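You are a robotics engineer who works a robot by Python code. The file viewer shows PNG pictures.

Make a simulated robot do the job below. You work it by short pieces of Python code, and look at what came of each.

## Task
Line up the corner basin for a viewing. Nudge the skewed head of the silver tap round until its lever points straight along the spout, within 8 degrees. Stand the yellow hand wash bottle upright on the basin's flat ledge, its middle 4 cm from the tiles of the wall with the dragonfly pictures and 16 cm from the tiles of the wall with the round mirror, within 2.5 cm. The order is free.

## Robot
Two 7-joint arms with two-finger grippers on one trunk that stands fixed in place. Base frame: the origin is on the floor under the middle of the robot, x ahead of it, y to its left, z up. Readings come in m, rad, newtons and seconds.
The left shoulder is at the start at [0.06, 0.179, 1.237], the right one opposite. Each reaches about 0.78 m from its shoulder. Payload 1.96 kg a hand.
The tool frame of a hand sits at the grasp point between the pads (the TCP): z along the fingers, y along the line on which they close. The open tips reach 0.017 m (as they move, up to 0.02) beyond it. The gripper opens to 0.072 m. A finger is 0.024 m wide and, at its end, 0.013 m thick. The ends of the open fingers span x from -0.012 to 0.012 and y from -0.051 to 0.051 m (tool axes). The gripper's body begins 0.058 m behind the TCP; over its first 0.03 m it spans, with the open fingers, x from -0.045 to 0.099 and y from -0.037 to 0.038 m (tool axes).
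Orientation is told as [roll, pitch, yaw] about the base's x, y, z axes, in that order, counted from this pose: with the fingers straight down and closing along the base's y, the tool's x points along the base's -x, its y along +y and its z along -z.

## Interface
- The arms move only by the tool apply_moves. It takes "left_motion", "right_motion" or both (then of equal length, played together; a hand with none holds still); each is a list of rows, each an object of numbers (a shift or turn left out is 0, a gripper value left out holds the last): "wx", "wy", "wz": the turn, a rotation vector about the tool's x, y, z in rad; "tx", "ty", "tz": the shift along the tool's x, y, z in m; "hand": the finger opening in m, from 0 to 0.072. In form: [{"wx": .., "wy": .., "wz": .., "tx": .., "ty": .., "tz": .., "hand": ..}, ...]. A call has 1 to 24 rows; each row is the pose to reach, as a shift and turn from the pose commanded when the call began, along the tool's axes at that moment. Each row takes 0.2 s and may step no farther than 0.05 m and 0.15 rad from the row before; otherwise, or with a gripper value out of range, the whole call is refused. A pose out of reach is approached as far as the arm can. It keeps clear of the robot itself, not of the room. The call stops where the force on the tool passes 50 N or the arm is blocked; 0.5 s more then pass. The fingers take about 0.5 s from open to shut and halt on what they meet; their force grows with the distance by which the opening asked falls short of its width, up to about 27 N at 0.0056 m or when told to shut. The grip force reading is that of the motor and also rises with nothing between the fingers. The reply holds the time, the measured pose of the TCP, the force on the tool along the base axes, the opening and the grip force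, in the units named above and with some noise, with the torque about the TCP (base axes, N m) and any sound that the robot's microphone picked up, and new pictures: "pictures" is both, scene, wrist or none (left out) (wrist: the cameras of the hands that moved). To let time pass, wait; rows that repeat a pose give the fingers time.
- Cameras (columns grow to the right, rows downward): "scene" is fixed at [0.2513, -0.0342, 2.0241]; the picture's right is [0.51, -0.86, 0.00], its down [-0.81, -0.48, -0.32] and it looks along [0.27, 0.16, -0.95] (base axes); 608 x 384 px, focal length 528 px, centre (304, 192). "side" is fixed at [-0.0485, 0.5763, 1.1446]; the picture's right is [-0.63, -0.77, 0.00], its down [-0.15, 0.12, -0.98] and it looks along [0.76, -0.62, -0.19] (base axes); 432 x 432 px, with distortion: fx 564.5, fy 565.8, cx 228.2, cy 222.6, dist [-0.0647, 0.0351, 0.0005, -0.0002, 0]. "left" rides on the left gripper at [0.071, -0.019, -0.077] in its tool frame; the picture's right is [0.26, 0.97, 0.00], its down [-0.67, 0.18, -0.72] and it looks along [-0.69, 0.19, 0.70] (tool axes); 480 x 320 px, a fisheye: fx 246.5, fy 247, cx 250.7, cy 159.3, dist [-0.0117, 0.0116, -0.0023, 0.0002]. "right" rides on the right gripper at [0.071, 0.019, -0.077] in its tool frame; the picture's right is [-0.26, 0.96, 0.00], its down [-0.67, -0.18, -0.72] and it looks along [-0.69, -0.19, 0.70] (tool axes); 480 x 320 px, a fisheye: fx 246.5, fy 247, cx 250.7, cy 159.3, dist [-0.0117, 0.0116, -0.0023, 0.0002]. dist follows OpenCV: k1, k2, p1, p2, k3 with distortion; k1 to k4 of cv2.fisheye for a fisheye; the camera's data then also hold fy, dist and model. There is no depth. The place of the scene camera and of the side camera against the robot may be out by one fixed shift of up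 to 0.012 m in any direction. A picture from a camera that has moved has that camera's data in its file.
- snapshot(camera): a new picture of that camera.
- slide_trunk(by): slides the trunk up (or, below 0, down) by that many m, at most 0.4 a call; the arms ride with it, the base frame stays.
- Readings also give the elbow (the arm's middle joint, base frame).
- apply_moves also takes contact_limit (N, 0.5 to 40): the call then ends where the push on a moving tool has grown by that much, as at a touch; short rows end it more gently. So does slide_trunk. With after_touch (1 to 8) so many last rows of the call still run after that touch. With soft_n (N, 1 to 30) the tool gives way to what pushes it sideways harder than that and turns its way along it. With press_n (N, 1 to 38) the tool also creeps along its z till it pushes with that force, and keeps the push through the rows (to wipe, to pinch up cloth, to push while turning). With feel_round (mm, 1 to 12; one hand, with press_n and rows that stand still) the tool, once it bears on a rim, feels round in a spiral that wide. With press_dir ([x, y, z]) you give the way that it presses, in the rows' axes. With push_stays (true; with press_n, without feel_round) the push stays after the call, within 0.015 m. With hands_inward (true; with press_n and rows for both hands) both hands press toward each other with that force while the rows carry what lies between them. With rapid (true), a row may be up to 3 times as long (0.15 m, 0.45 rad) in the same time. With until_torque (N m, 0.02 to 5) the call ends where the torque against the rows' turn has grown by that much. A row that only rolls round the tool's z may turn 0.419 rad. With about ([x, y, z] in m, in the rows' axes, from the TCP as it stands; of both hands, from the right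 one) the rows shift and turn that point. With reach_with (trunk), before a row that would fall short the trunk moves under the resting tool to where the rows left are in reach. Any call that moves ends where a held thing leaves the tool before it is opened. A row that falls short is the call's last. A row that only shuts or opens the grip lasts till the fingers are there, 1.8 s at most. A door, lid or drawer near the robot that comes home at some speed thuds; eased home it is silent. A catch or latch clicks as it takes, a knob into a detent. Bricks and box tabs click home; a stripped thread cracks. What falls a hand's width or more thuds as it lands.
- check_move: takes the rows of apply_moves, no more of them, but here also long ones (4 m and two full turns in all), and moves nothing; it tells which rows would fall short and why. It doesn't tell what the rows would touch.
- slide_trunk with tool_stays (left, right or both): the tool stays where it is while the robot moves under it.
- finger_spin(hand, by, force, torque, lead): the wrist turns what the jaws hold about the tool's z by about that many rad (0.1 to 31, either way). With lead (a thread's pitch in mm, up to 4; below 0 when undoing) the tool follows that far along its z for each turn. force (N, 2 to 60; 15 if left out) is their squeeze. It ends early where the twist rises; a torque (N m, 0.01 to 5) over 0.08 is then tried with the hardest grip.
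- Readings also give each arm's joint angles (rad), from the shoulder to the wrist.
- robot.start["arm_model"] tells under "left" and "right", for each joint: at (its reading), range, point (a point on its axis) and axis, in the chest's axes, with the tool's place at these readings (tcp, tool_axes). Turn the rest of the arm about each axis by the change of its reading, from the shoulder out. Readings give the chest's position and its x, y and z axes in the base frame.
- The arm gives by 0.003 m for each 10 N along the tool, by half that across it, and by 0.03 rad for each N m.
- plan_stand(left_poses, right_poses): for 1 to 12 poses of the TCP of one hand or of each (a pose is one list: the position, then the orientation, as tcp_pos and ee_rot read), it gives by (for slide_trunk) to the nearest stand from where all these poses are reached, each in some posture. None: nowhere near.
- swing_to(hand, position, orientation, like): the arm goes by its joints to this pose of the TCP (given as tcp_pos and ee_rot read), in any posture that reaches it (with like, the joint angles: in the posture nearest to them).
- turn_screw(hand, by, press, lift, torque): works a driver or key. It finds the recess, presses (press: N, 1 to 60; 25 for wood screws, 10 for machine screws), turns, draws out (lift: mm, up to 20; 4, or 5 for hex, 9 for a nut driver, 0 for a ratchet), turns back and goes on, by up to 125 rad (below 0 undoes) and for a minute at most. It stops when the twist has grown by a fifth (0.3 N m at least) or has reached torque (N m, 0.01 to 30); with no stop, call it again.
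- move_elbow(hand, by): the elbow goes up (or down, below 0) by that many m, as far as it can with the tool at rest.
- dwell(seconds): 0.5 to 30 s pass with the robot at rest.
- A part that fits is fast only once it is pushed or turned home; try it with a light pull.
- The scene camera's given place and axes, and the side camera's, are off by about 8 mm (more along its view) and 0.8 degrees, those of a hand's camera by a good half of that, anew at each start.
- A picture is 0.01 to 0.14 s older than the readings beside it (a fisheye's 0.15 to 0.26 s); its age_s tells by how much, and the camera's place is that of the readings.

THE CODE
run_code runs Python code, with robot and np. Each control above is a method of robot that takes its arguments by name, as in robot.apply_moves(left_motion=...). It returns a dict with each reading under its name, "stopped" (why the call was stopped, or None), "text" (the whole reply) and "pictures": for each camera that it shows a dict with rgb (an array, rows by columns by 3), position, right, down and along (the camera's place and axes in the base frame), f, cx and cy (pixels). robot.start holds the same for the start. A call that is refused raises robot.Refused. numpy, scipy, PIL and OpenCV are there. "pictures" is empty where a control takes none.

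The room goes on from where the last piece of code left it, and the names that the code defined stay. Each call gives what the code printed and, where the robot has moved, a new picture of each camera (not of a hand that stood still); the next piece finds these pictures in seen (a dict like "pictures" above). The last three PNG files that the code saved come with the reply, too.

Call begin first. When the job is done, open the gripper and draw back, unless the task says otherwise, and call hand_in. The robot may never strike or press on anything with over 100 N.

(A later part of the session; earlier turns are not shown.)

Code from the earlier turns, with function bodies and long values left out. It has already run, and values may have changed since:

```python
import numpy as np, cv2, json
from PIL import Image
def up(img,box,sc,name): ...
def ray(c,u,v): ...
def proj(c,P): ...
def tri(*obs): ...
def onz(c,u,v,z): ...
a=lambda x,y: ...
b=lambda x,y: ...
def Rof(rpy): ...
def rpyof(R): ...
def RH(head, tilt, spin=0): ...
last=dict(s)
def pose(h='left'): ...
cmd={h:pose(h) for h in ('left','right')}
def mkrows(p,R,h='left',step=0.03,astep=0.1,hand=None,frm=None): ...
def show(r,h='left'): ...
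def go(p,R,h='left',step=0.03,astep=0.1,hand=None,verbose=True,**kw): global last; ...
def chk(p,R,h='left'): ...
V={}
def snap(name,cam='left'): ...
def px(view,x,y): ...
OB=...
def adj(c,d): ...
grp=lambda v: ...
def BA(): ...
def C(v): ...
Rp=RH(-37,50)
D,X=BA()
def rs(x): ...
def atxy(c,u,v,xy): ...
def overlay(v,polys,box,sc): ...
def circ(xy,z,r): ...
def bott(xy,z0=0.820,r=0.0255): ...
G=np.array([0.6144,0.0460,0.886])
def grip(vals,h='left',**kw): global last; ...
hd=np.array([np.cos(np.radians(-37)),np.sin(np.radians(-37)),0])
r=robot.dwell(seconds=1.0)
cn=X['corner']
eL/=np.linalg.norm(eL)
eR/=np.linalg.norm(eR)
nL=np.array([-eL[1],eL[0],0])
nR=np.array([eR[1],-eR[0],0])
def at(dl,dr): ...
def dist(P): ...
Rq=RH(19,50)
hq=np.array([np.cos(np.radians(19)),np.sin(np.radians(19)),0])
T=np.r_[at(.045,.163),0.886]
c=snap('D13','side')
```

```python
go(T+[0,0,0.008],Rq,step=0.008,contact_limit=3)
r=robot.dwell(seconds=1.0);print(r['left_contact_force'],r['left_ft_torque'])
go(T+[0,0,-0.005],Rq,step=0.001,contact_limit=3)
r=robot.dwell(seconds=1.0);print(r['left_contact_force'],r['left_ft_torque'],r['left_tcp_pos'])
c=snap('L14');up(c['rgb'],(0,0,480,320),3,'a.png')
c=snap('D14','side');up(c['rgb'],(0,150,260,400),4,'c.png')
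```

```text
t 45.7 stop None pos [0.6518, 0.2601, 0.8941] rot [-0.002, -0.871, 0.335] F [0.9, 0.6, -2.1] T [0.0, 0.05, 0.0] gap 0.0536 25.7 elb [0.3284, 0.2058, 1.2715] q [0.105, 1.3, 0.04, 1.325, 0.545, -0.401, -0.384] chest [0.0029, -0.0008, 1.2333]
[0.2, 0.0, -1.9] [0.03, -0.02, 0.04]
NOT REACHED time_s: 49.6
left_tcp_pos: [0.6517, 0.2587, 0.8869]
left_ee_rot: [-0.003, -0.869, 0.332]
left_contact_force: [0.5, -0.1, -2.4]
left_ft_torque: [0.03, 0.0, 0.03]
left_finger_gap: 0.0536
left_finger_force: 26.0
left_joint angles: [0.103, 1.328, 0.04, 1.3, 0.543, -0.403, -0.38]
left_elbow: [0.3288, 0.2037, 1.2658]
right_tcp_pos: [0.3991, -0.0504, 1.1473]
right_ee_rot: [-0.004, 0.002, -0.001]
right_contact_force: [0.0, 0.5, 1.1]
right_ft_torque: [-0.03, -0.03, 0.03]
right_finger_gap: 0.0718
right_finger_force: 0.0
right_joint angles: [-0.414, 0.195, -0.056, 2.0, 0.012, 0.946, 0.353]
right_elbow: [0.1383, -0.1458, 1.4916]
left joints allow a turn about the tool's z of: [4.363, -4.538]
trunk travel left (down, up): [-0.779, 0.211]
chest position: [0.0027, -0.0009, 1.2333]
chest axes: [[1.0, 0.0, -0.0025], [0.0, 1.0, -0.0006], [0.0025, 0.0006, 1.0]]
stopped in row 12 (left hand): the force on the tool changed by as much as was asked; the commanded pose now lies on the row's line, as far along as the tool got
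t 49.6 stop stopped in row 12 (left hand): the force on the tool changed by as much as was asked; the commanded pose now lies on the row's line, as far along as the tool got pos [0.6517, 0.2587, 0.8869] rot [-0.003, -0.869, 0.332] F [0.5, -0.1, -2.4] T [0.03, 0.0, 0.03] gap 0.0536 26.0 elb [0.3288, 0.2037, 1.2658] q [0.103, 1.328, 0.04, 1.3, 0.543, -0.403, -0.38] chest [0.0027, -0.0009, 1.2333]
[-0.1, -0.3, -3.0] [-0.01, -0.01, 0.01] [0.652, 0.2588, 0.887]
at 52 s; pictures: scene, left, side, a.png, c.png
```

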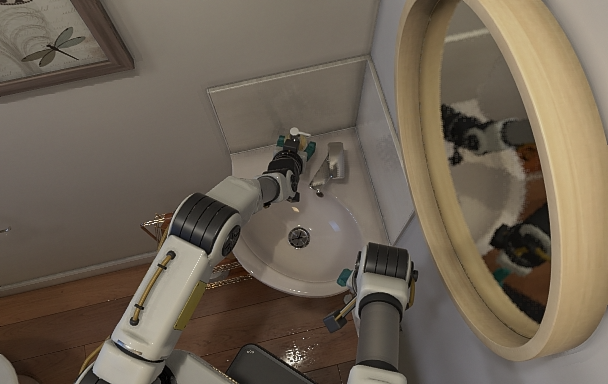

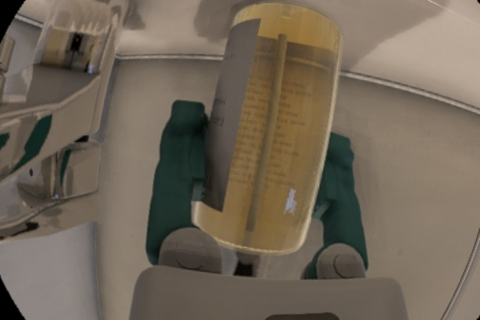

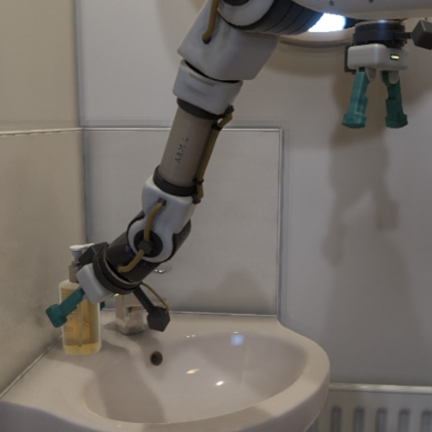

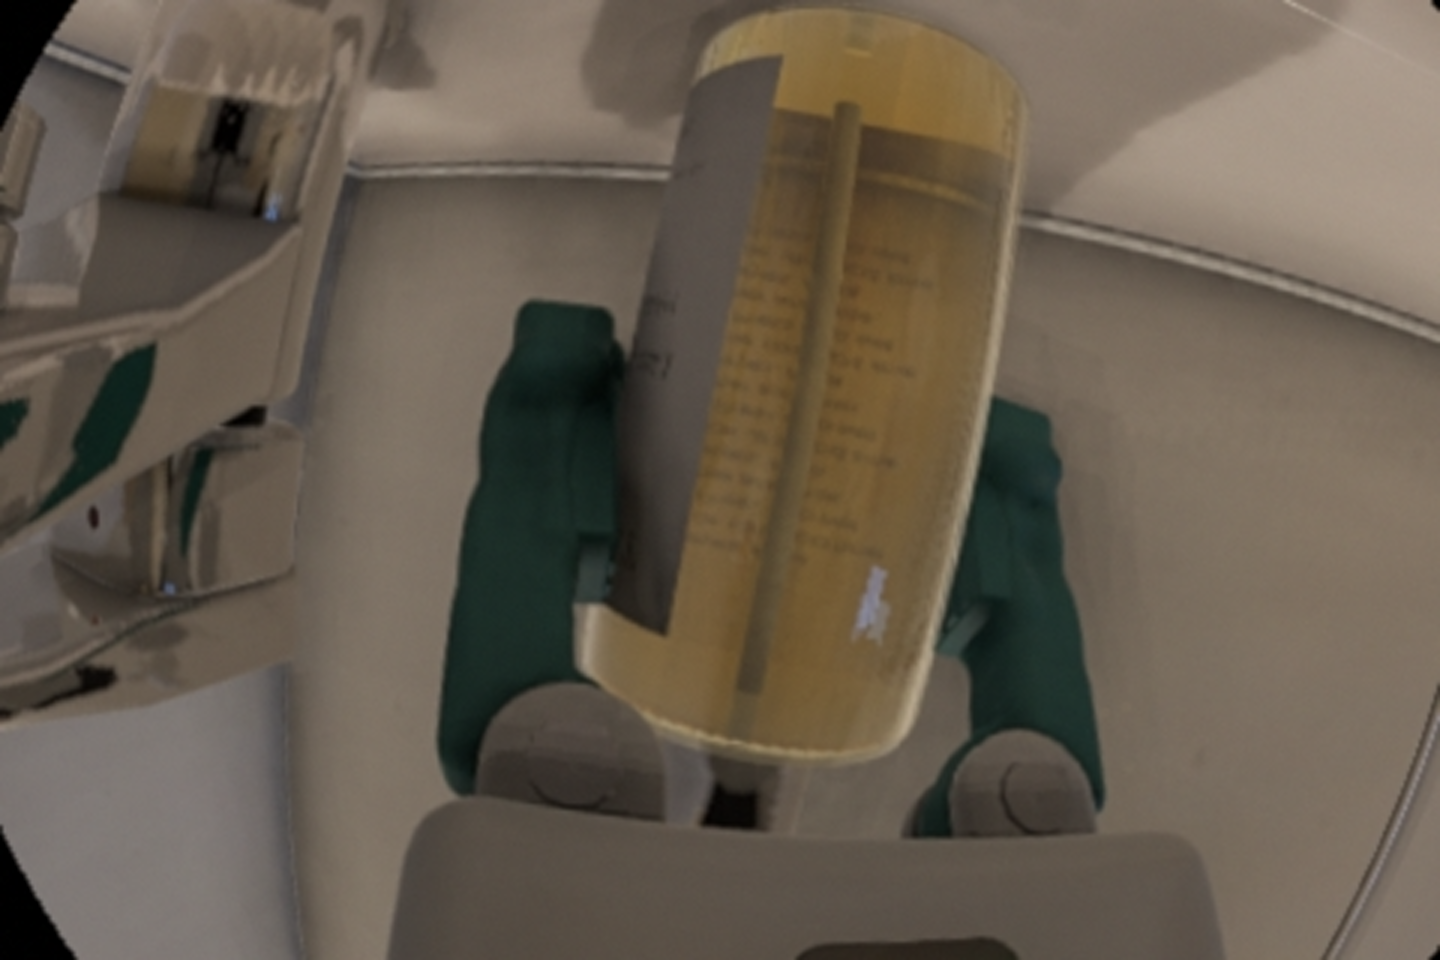

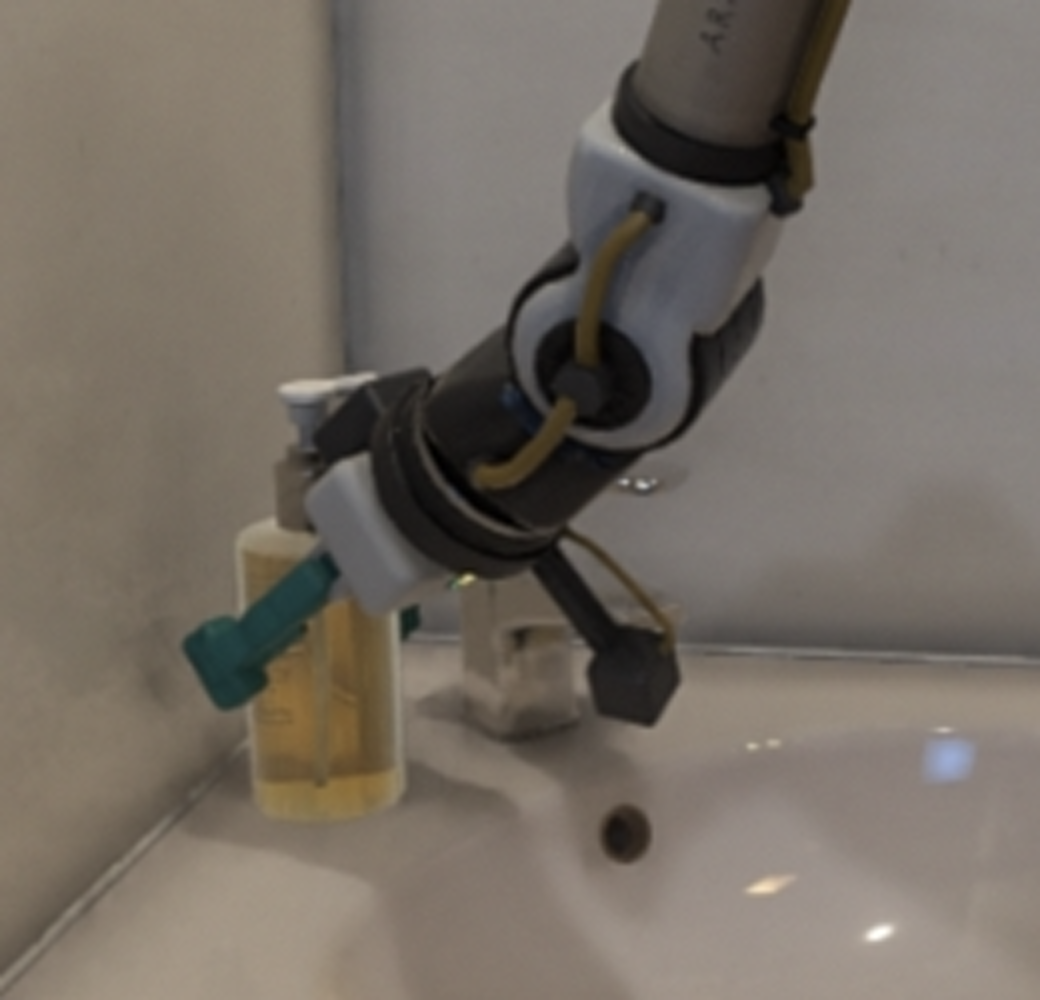

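```python
def nudge(d,h='left',n=1,hold=2,**kw):
    global last
    p,R=cmd[h];t=R.T@np.array(d,float)
    rows=[dict(tx=float(t[0]*i/n),ty=float(t[1]*i/n),tz=float(t[2]*i/n)) for i in list(range(1,n+1))+[n]*hold]
    last=robot.apply_moves(**{h+'_motion':rows},**kw)
    cmd[h]=(p+d,R) if last['stopped'] is None else pose(h)
    return last
for i in range(4):
    nudge(np.array([0,0,-0.001]))
    r=robot.dwell(seconds=1.0);print(r['left_contact_force'],r['left_ft_torque'],r['left_tcp_pos'])
    if r['left_contact_force'][2]>-0.5:break
```

```text
[-0.2, 0.6, 0.5] [0.07, -0.05, -0.02] [0.6516, 0.2584, 0.8868]
at 53 s; pictures: scene, side
```

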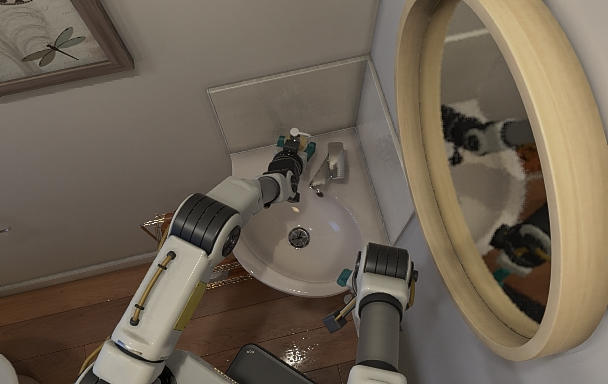

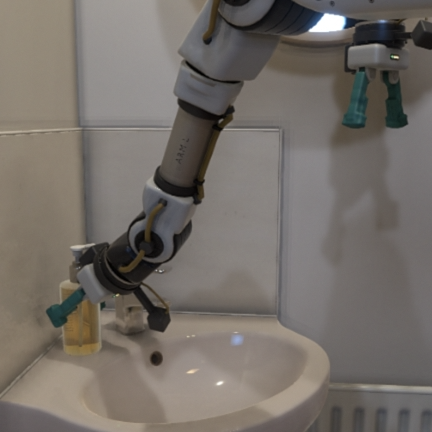

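```python
grip([0.051,0.051,0.055,0.055,0.059,0.059,0.063,0.063,0.063])
r=robot.dwell(seconds=1.0);print(r['left_contact_force'],r['left_ft_torque'],r['left_tcp_pos'])
c=snap('L15');up(c['rgb'],(0,0,480,320),3,'a.png')
c=snap('D15','side');up(c['rgb'],(0,150,260,400),4,'c.png')
```

```text
t 55.7 stop None pos [0.6501, 0.2599, 0.8846] rot [0.001, -0.87, 0.33] F [0.8, -0.9, 0.8] T [-0.04, 0.03, -0.02] gap 0.0629 0.0 elb [0.3288, 0.2037, 1.2658] q [0.103, 1.33, 0.04, 1.302, 0.538, -0.408, -0.379] chest [0.0025, -0.001, 1.2334]
[-0.9, -0.2, -0.4] [0.0, 0.03, 0.02] [0.6504, 0.2597, 0.8842]
at 58 s; pictures: scene, left, side, a.png, c.png
```

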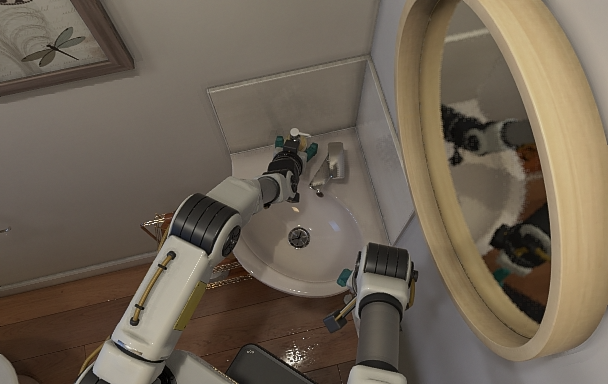

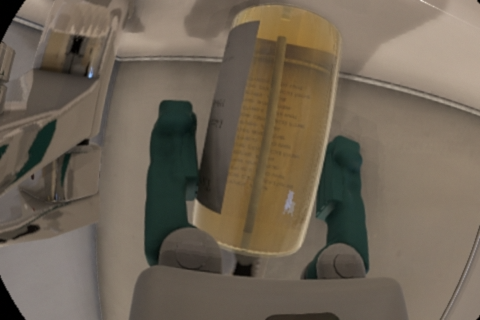

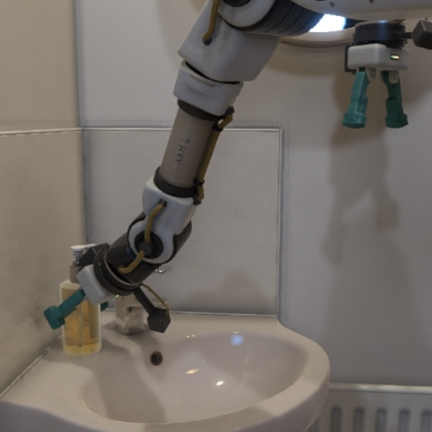

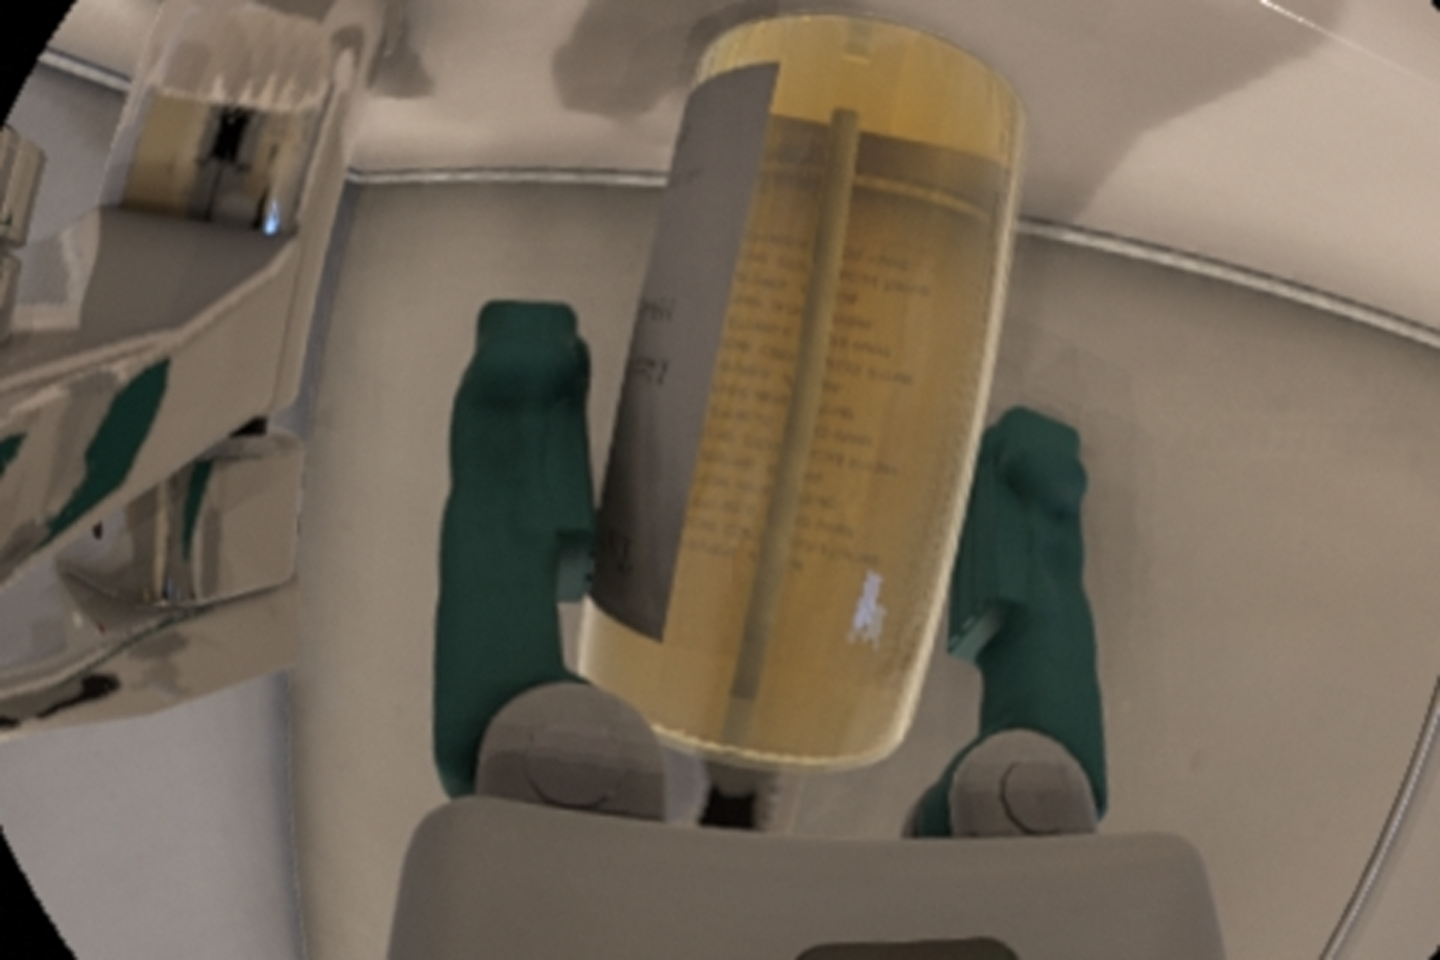

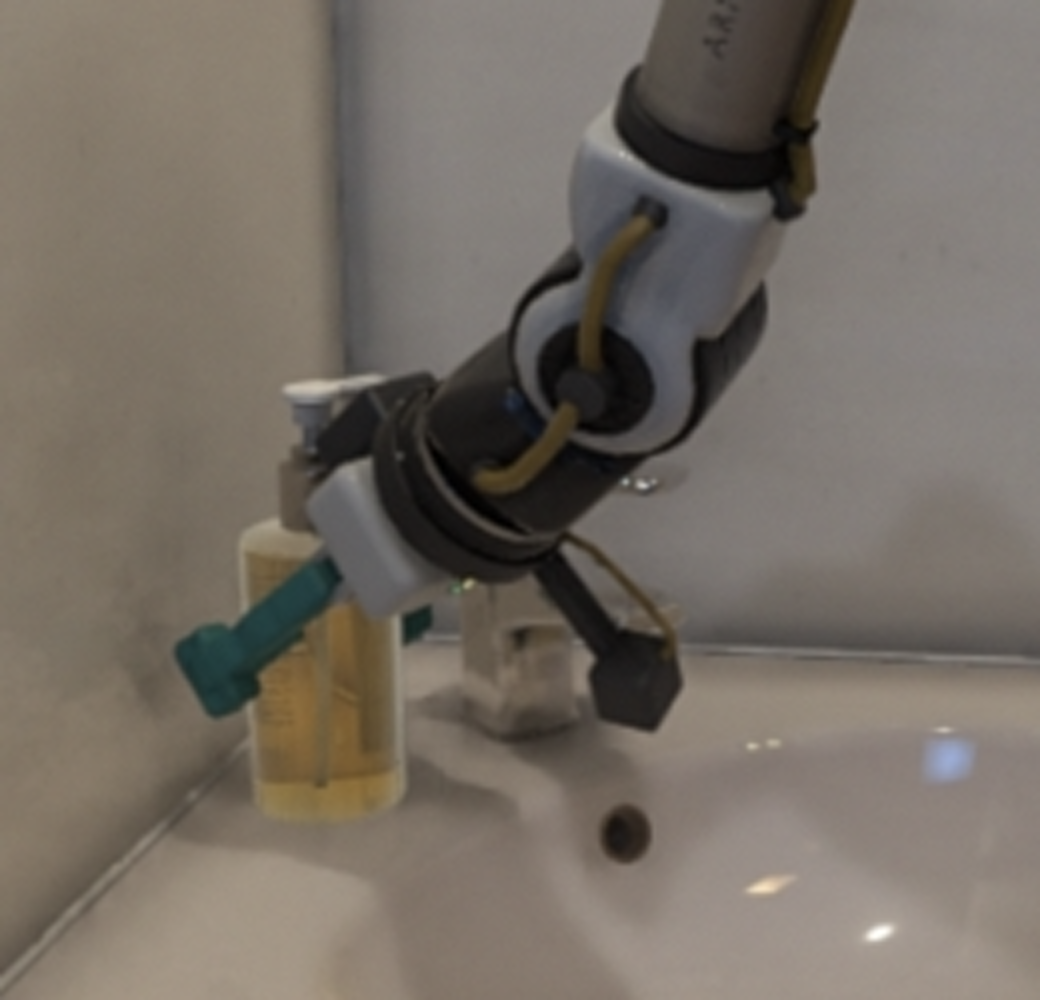

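```python
p,R=cmd['left']
go(p-0.02*R[:,2],R,step=0.005,contact_limit=3)
grip([0.07,0.07])
go(p-0.07*R[:,2],R,step=0.01,contact_limit=3)
go(p-0.13*R[:,2],R,step=0.02,hand=0.072)
c=snap('L16');up(c['rgb'],(0,0,480,320),3,'a.png')
c=snap('D16','side');up(c['rgb'],(0,150,260,400),4,'c.png')
```

```text
t 59.0 stop None pos [0.6371, 0.254, 0.8974] rot [0.001, -0.87, 0.33] F [0.2, -0.3, -0.7] T [-0.02, 0.02, -0.01] gap 0.0629 0.0 elb [0.3244, 0.2068, 1.282] q [0.108, 1.258, 0.058, 1.415, 0.513, -0.452, -0.358] chest [0.0035, 0.0001, 1.2341]
t 60.0 stop None pos [0.6374, 0.2539, 0.897] rot [0.0, -0.869, 0.33] F [0.2, -0.6, -0.2] T [0.04, 0.0, 0.0] gap 0.0704 0.0 elb [0.3258, 0.2049, 1.2833] q [0.108, 1.258, 0.056, 1.414, 0.517, -0.449, -0.358] chest [0.0036, 0.0001, 1.2341]
t 62.4 stop None pos [0.6002, 0.241, 0.9293] rot [-0.002, -0.869, 0.329] F [0.0, 0.7, 1.2] T [0.0, -0.01, 0.01] gap 0.0704 0.0 elb [0.314, 0.2064, 1.3283] q [0.115, 1.084, 0.086, 1.681, 0.482, -0.543, -0.314] chest [0.0033, 0.0, 1.2341]
t 63.4 stop None pos [0.5568, 0.2269, 0.9692] rot [-0.002, -0.869, 0.329] F [-0.3, -0.4, -0.3] T [0.01, 0.02, 0.0] gap 0.0704 0.0 elb [0.291, 0.1982, 1.3802] q [0.105, 0.887, 0.106, 1.948, 0.49, -0.614, -0.283] chest [0.0026, 0.0002, 1.2334]
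at 64 s; pictures: scene, left, side, a.png, c.png
```

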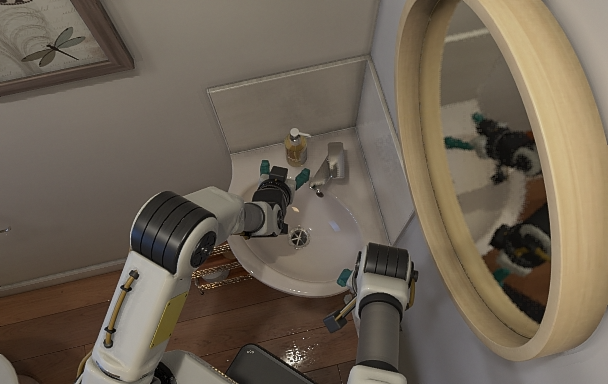

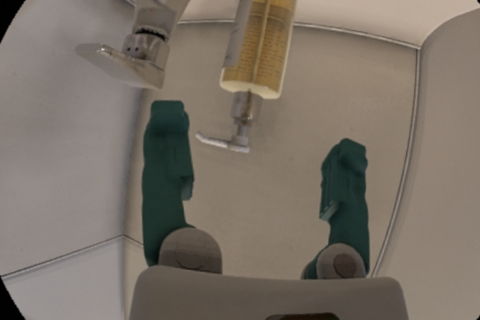

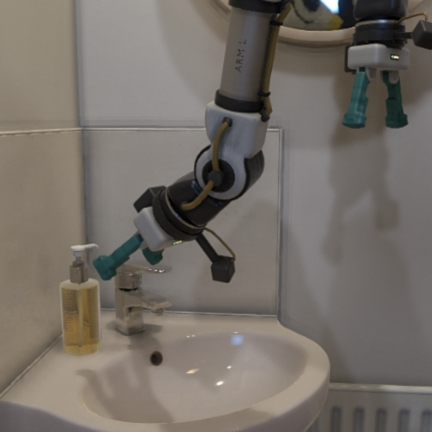

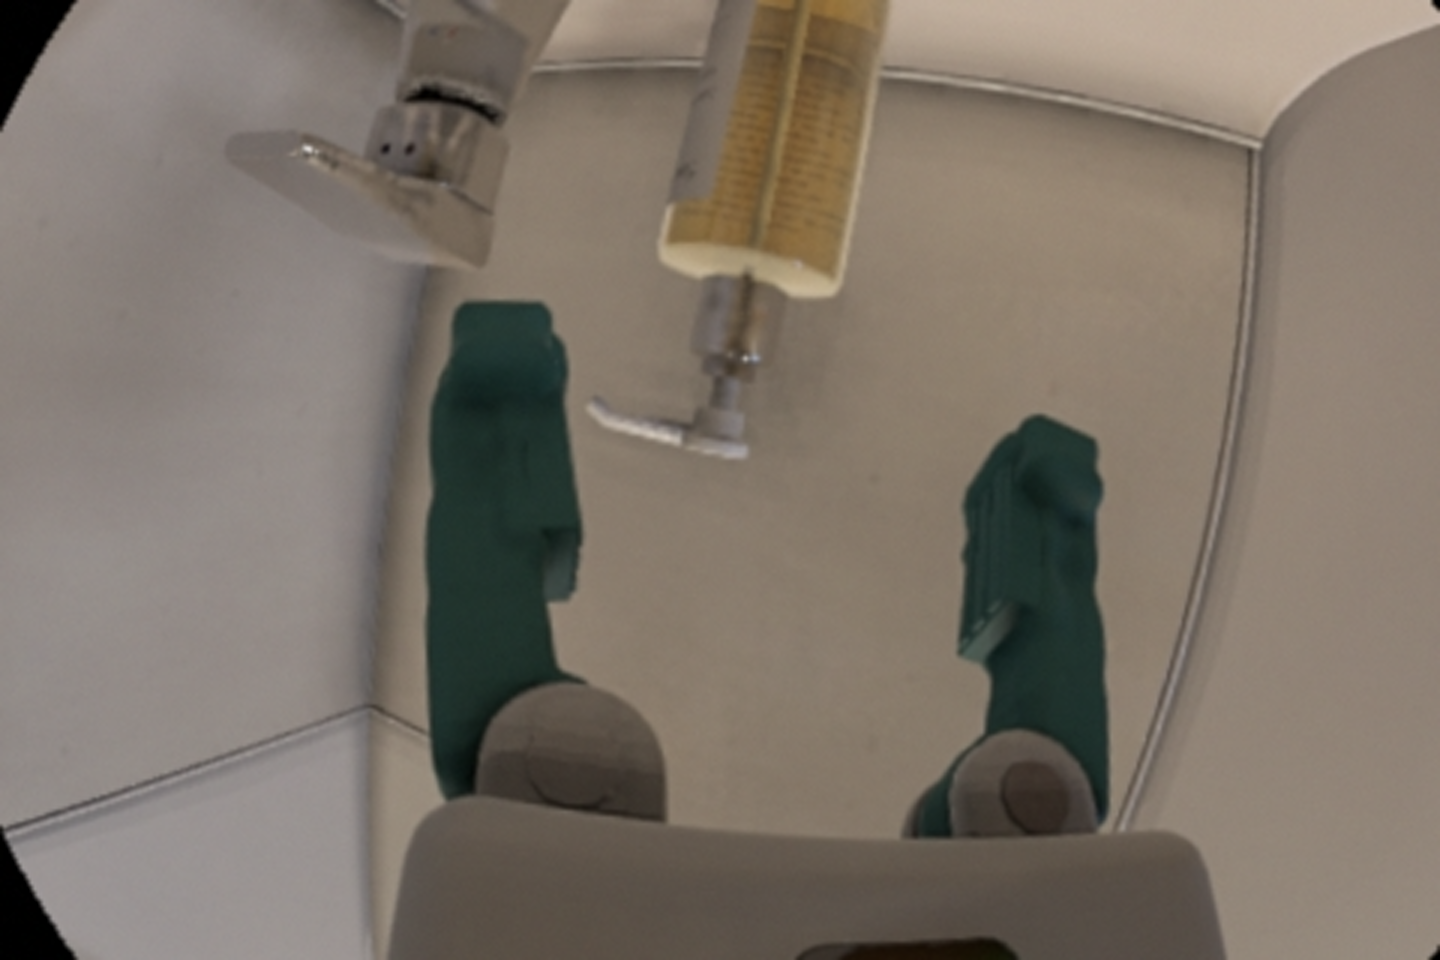

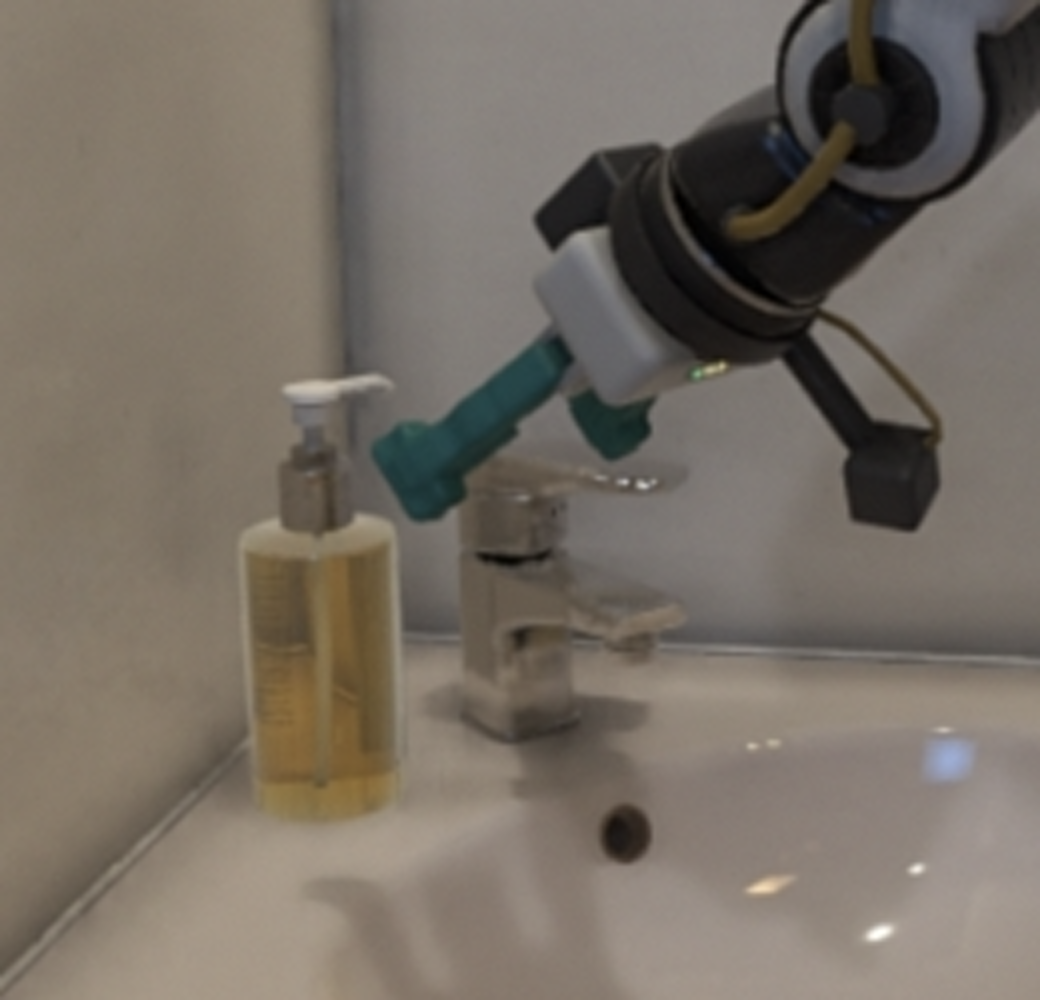

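```python
go([0.55,0.20,1.02],RH(10,40),step=0.02)
go([0.58,0.187,1.03],RH(0,2),step=0.02,astep=0.08)
c=snap('L17');up(c['rgb'],(0,0,480,320),3,'a.png')
go([0.52,0.187,0.95],RH(0,15),step=0.02,astep=0.08)
c=snap('L18');up(c['rgb'],(0,0,480,320),3,'b.png')
c=snap('S18','scene');up(c['rgb'],(270,110,370,210),9,'c.png')
```

```text
t 65.6 stop None pos [0.5495, 0.199, 1.0173] rot [0.004, -0.704, 0.17] F [-0.9, 0.2, -0.5] T [-0.01, 0.03, -0.06] gap 0.0704 0.1 elb [0.2553, 0.1855, 1.4252] q [0.045, 0.663, 0.054, 2.005, 0.548, -0.267, -0.426] chest [0.003, 0.0001, 1.2334]
t 67.8 stop None pos [0.5794, 0.1862, 1.0289] rot [0.002, -0.037, 0.003] F [0.5, 0.1, -0.9] T [-0.01, 0.0, 0.02] gap 0.0704 0.1 elb [0.2961, 0.1334, 1.3628] q [-0.272, 0.963, -0.459, 1.283, 0.459, 0.955, -0.26] chest [0.0025, -0.0004, 1.2346]
t 70.2 stop None pos [0.5189, 0.1868, 0.9479] rot [0.008, -0.265, -0.002] F [0.8, 0.2, -0.8] T [-0.01, 0.02, -0.02] gap 0.0704 0.0 elb [0.2855, 0.1419, 1.3825] q [-0.195, 0.864, -0.248, 1.787, 0.613, 0.288, -0.513] chest [0.002, -0.0007, 1.2346]
at 71 s; pictures: scene, left, side, a.png, b.png, c.png
```

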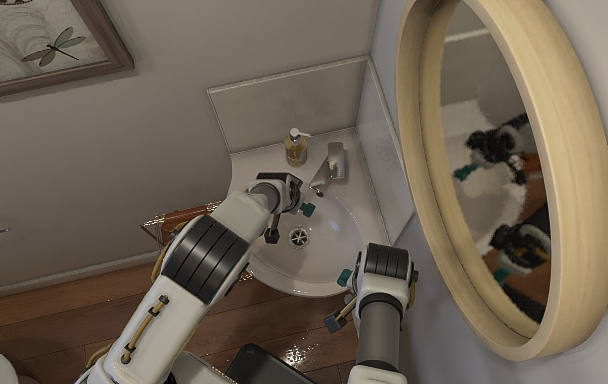

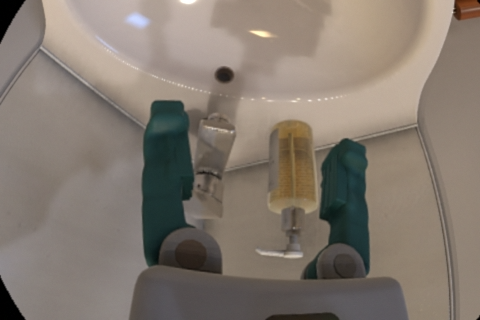

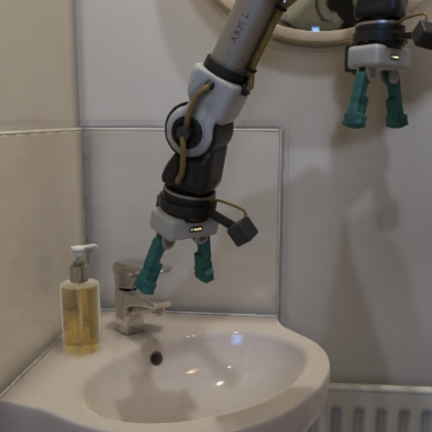

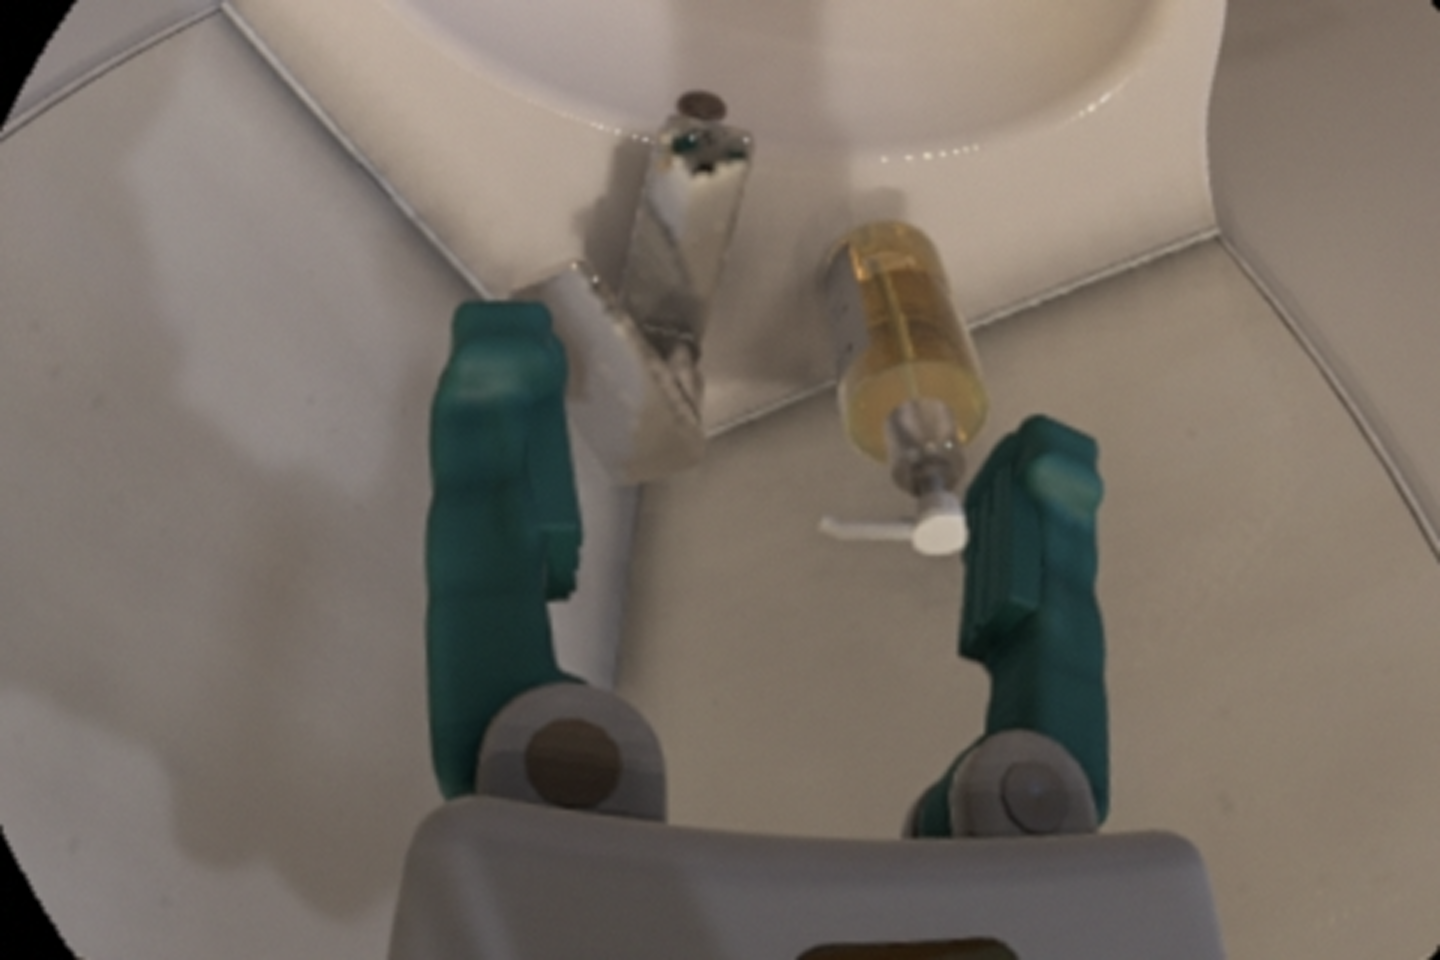

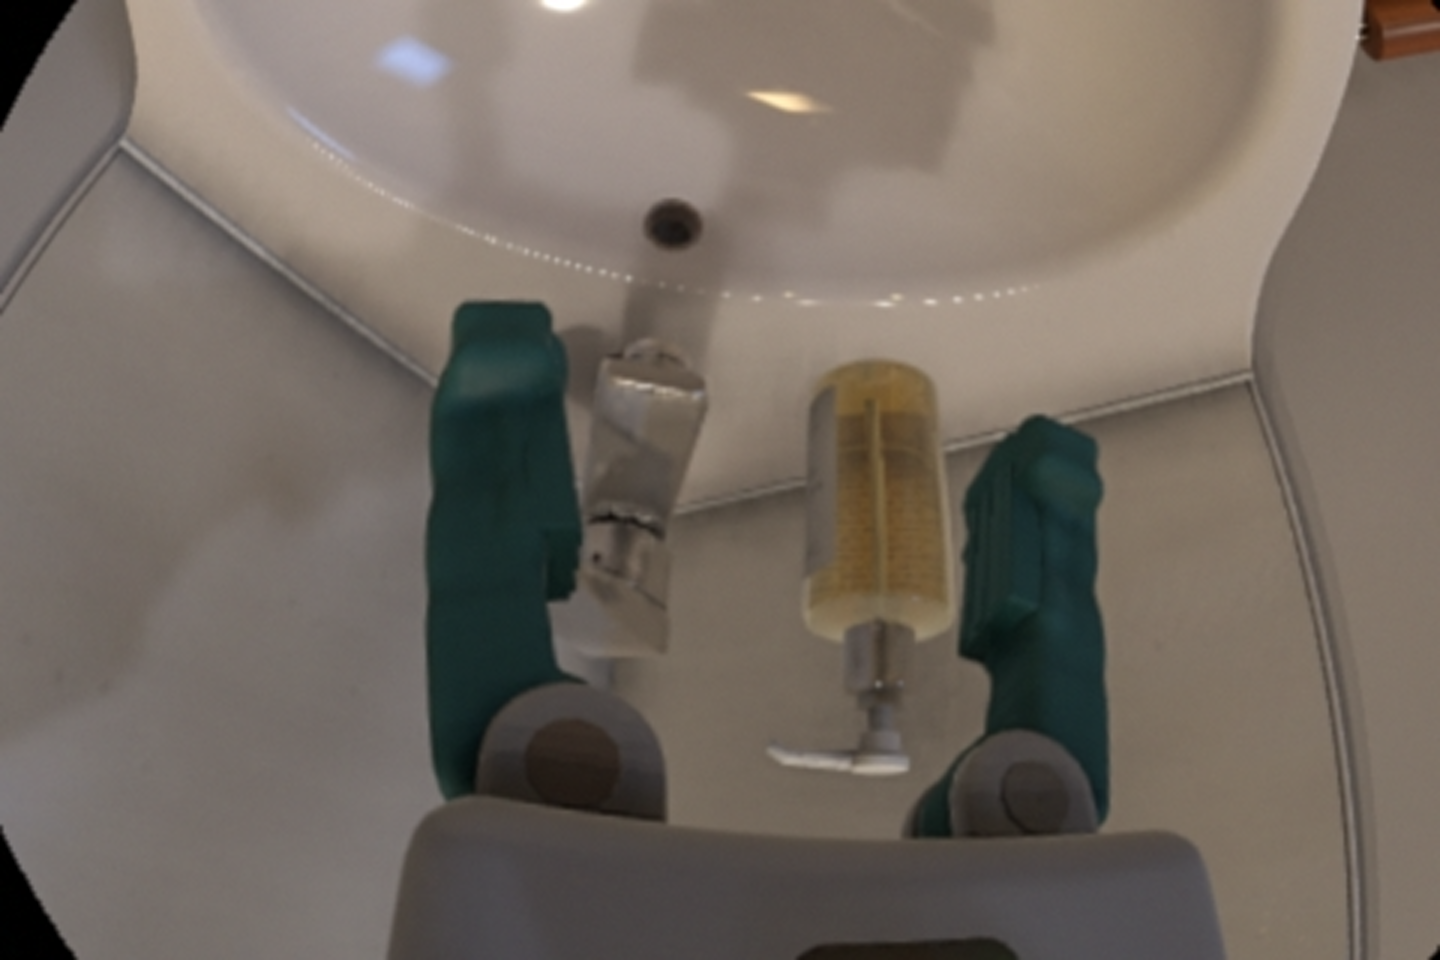

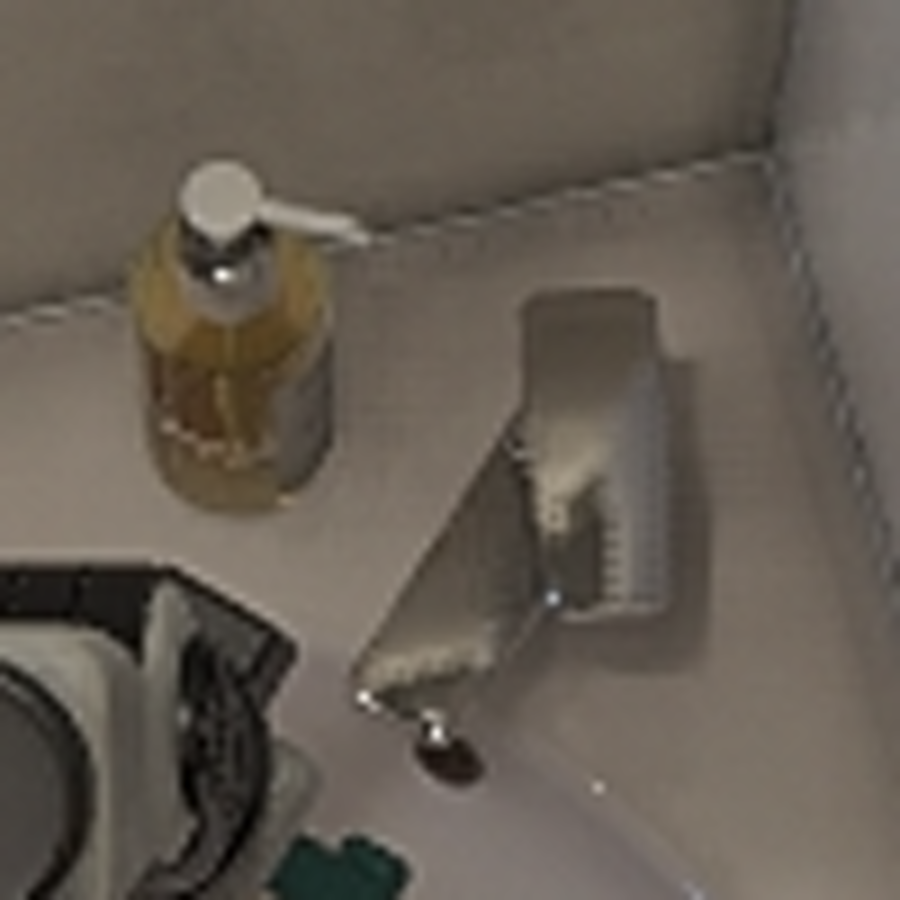

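```python
OB['tileL'].update(L16=(1256,146),L17=(1218,233),L18=(1251,376));OB['tileR'].update(L17=(225,5),L18=(122,145),L9=(335,65),L8=(430,14))
OB['over'].update(L17=(702,105),L18=(673,224));OB['corner'].update(L9=(1338,402),L13=(392,66),L14=(358,174))
OB['ltL'].pop('L7');OB['ltL'].update(L17=(578,262));OB['ltR'].update(L16=(226,150));OB['lbL'].update(L16=(484,267),L17=(705,458));OB['lbR'].update(L17=(617,483))
OB['spR'].update(L17=(667,115),L18=(607,375));OB['spL'].update(L17=(752,133),L18=(706,395))
sc=lambda x,y:((270+(x+.5)/9-.5-190+.5)*4-.5,(110+(y+.5)/9-.5-40+.5)*4-.5)
OB['pump2']=dict(L16=(714,452),L17=(939,535),L18=(880,767),SC=sc(221,197),SD=(311,389-200))
OB['topC']=dict(L16=(371,708),L13=(299,889),L12=(338,608))
D,X=BA()
cn=X['corner'];eL=X['tileL']-cn;eL[2]=0;eL/=np.linalg.norm(eL);eR=X['tileR']-cn;eR[2]=0;eR/=np.linalg.norm(eR)
nL=np.array([-eL[1],eL[0],0]);nR=np.array([eR[1],-eR[0],0])
print('bottle',dist(X['pump2']))
def CC(v):
    if v[0]=='L' or v in('SC','SD','R0'):return C(v)
    return adj(V[v],D[2] if V[v]['rgb'].shape[0]==432 else D[1])
def ortho(v,z,x0=0.56,x1=0.72,y0=0.10,y1=0.22,res=0.00025):
    xs=np.arange(x1,x0,-res);ys=np.arange(y1,y0,-res)
    Y,Xx=np.meshgrid(ys,xs);zz=z(Xx,Y) if callable(z) else np.full(Xx.shape,z)
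    u=proj(CC(v),np.c_[Xx.ravel(),Y.ravel(),zz.ravel()]).reshape(*Xx.shape,2).astype(np.float32)
    im=cv2.remap(V[v]['rgb'],u[...,0],u[...,1],cv2.INTER_CUBIC)
    im=np.clip((im.astype(float)-50)*1.7,0,255).astype(np.uint8)
    for y in np.arange(y0+.01,y1,0.01):
        j=int((y1-y)/res);im[::8,j]=(0,255,255);cv2.putText(im,'%d'%round(y*100),(j-8,12),0,.4,(255,255,0))
    for x in np.arange(x0+.01,x1,0.01):
        i=int((x1-x)/res);im[i,::8]=(0,255,255);cv2.putText(im,'%d'%round(x*100),(2,i+4),0,.4,(255,255,0))
    return im
Image.fromarray(np.hstack([ortho(v,0.886) for v in('L17','L3','S18')])).save('a.png')
Image.fromarray(np.hstack([ortho(v,0.925) for v in('L2','L3','S18')])).save('b.png')
```

```text
[[-0.0046 -0.0045 -0.0038  0.0078 -0.0058  0.0054]
 [-0.004   0.0004 -0.0084 -0.0022 -0.0177 -0.0128]
 [ 0.0056  0.002   0.001   0.0046  0.0052 -0.0003]
 [ 0.0001  0.0026 -0.0001 -0.0067  0.0009 -0.0006]] 0.5359611515978029
tileL [0.5731 0.4023 0.8245] {'L0': [0.4, -0.8], 'L1': [-0.9, 0.5], 'L2': [-0.7, -0.7], 'L3': [0.3, -0.5], 'L4': [1.0, -0.0], 'L5': [-1.0, 0.9], 'SC': [-0.1, -0.6], 'R0': [-0.2, -0.6], 'L16': [-0.1, 0.3], 'L17': [-0.4, -0.6], 'L18': [0.1, 0.1]}
tileR [ 0.5755 -0.0475  0.8234] {'L0': [0.1, -0.3], 'L1': [-0.6, -0.0], 'L3': [-0.0, -0.8], 'L4': [1.5, 0.6], 'L5': [0.5, 0.9], 'SC': [-0.1, 0.5], 'SD': [-0.5, -0.3], 'R0': [-0.4, 0.1], 'L17': [-0.4, 0.0], 'L18': [-0.2, -0.2], 'L9': [-0.5, -1.3], 'L8': [-0.2, 0.7]}
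corner [0.7988 0.1755 0.8237] {'L4': [-0.0, 0.1], 'SC': [-0.2, -0.6], 'SD': [0.2, -0.2], 'L9': [-0.5, -0.4], 'L13': [1.4, -0.4], 'L14': [-0.3, 0.4]}
over [0.6061 0.1636 0.7968] {'L1': [-0.4, 0.6], 'L3': [0.3, -0.6], 'L4': [0.7, 0.4], 'L5': [-0.1, 0.7], 'SC': [0.0, 0.3], 'SD': [0.8, 0.7], 'R0': [0.4, 0.5], 'L17': [-0.3, -0.2], 'L18': [-0.3, -0.3]}
drain [0.5004 0.16   0.722 ] {'L0': [0.3, -0.1], 'L4': [0.4, 0.5], 'L5': [-0.3, -0.2], 'SC': [0.0, -0.4], 'R0': [0.3, 0.1]}
pump [0.6142 0.0449 0.9691] {'L0': [0.5, -0.2], 'L1': [-0.7, 1.5], 'L2': [-1.3, -0.6], 'SC': [-0.1, 0.7], 'SD': [0.3, -0.1], 'L7': [1.7, 0.4]}
noz [0.5938 0.0161 0.9629] {'L0': [0.7, -0.7], 'L1': [-0.6, 0.0], 'L2': [-0.9, -0.1], 'L3': [-0.3, -0.8], 'L4': [1.3, 0.7], 'L5': [0.2, -0.6], 'SC': [0.2, -0.0], 'SD': [-0.3, -0.7], 'L7': [0.7, 1.0]}
topL [0.5763 0.4055 1.1258] {'L1': [-0.9, 0.4], 'SC': [-0.5, 0.2]}
ltR [0.6317 0.1186 0.9212] {'L1': [-0.4, 1.6], 'L2': [-0.7, -1.5], 'L3': [0.1, -0.6], 'L5': [-1.0, -1.2], 'SC': [-0.0, -0.6], 'L7': [0.7, 1.4], 'L16': [0.8, -0.4]}
ltL [0.6166 0.1383 0.9205] {'L1': [-0.2, -0.1], 'L2': [-1.0, -0.0], 'L3': [0.6, -0.3], 'L5': [-1.3, 0.5], 'SC': [1.0, -0.4], 'L17': [0.6, -1.4]}
lbR [0.6997 0.1619 0.9285] {'L2': [-2.5, 0.0], 'L3': [0.2, -0.2], 'L5': [1.3, -0.4], 'L1': [-0.2, 0.7], 'SC': [0.1, 0.5], 'L17': [0.1, -0.8]}
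lbL [0.6797 0.1887 0.929 ] {'L2': [-0.5, 0.1], 'L3': [0.5, -0.9], 'L5': [-0.6, 0.4], 'L1': [-0.9, 1.0], 'SC': [-0.5, 1.4], 'L7': [0.9, 0.1], 'L16': [0.6, -0.6], 'L17': [-1.0, -0.1]}
spR [0.581  0.1534 0.889 ] {'L3': [0.8, -0.5], 'L4': [-0.1, 0.3], 'L5': [-1.2, 0.1], 'L1': [0.5, -1.4], 'L7': [2.0, 0.4], 'L17': [-0.4, 1.0], 'L18': [-1.2, 0.5]}
spL [0.5816 0.1805 0.8875] {'L3': [-0.2, -1.0], 'L4': [-0.9, 2.3], 'L5': [-0.5, -0.4], 'L1': [-0.7, 1.7], 'SC': [-0.4, 1.2], 'L7': [2.0, 0.5], 'L17': [0.4, 1.4], 'L18': [-0.0, -1.0]}
topR [ 0.5742 -0.0481  1.1235] {'L7': [0.4, 0.9], 'SD': [0.4, 0.7], 'SC': [0.2, -1.7]}
pump2 [0.6511 0.2578 0.9689] {'L16': [-0.4, -0.6], 'L17': [0.8, -1.0], 'L18': [-0.5, 0.8], 'SC': [0.5, 0.2], 'SD': [-0.6, -0.0]}
topC [0.7995 0.1755 1.1222] {'L16': [-0.0, -0.9], 'L13': [-0.1, -0.1], 'L12': [0.3, 0.5]}
bottle (np.float64(0.046598563319358535), np.float64(0.16266689113433497))
at 71 s; pictures: a.png, b.png
```

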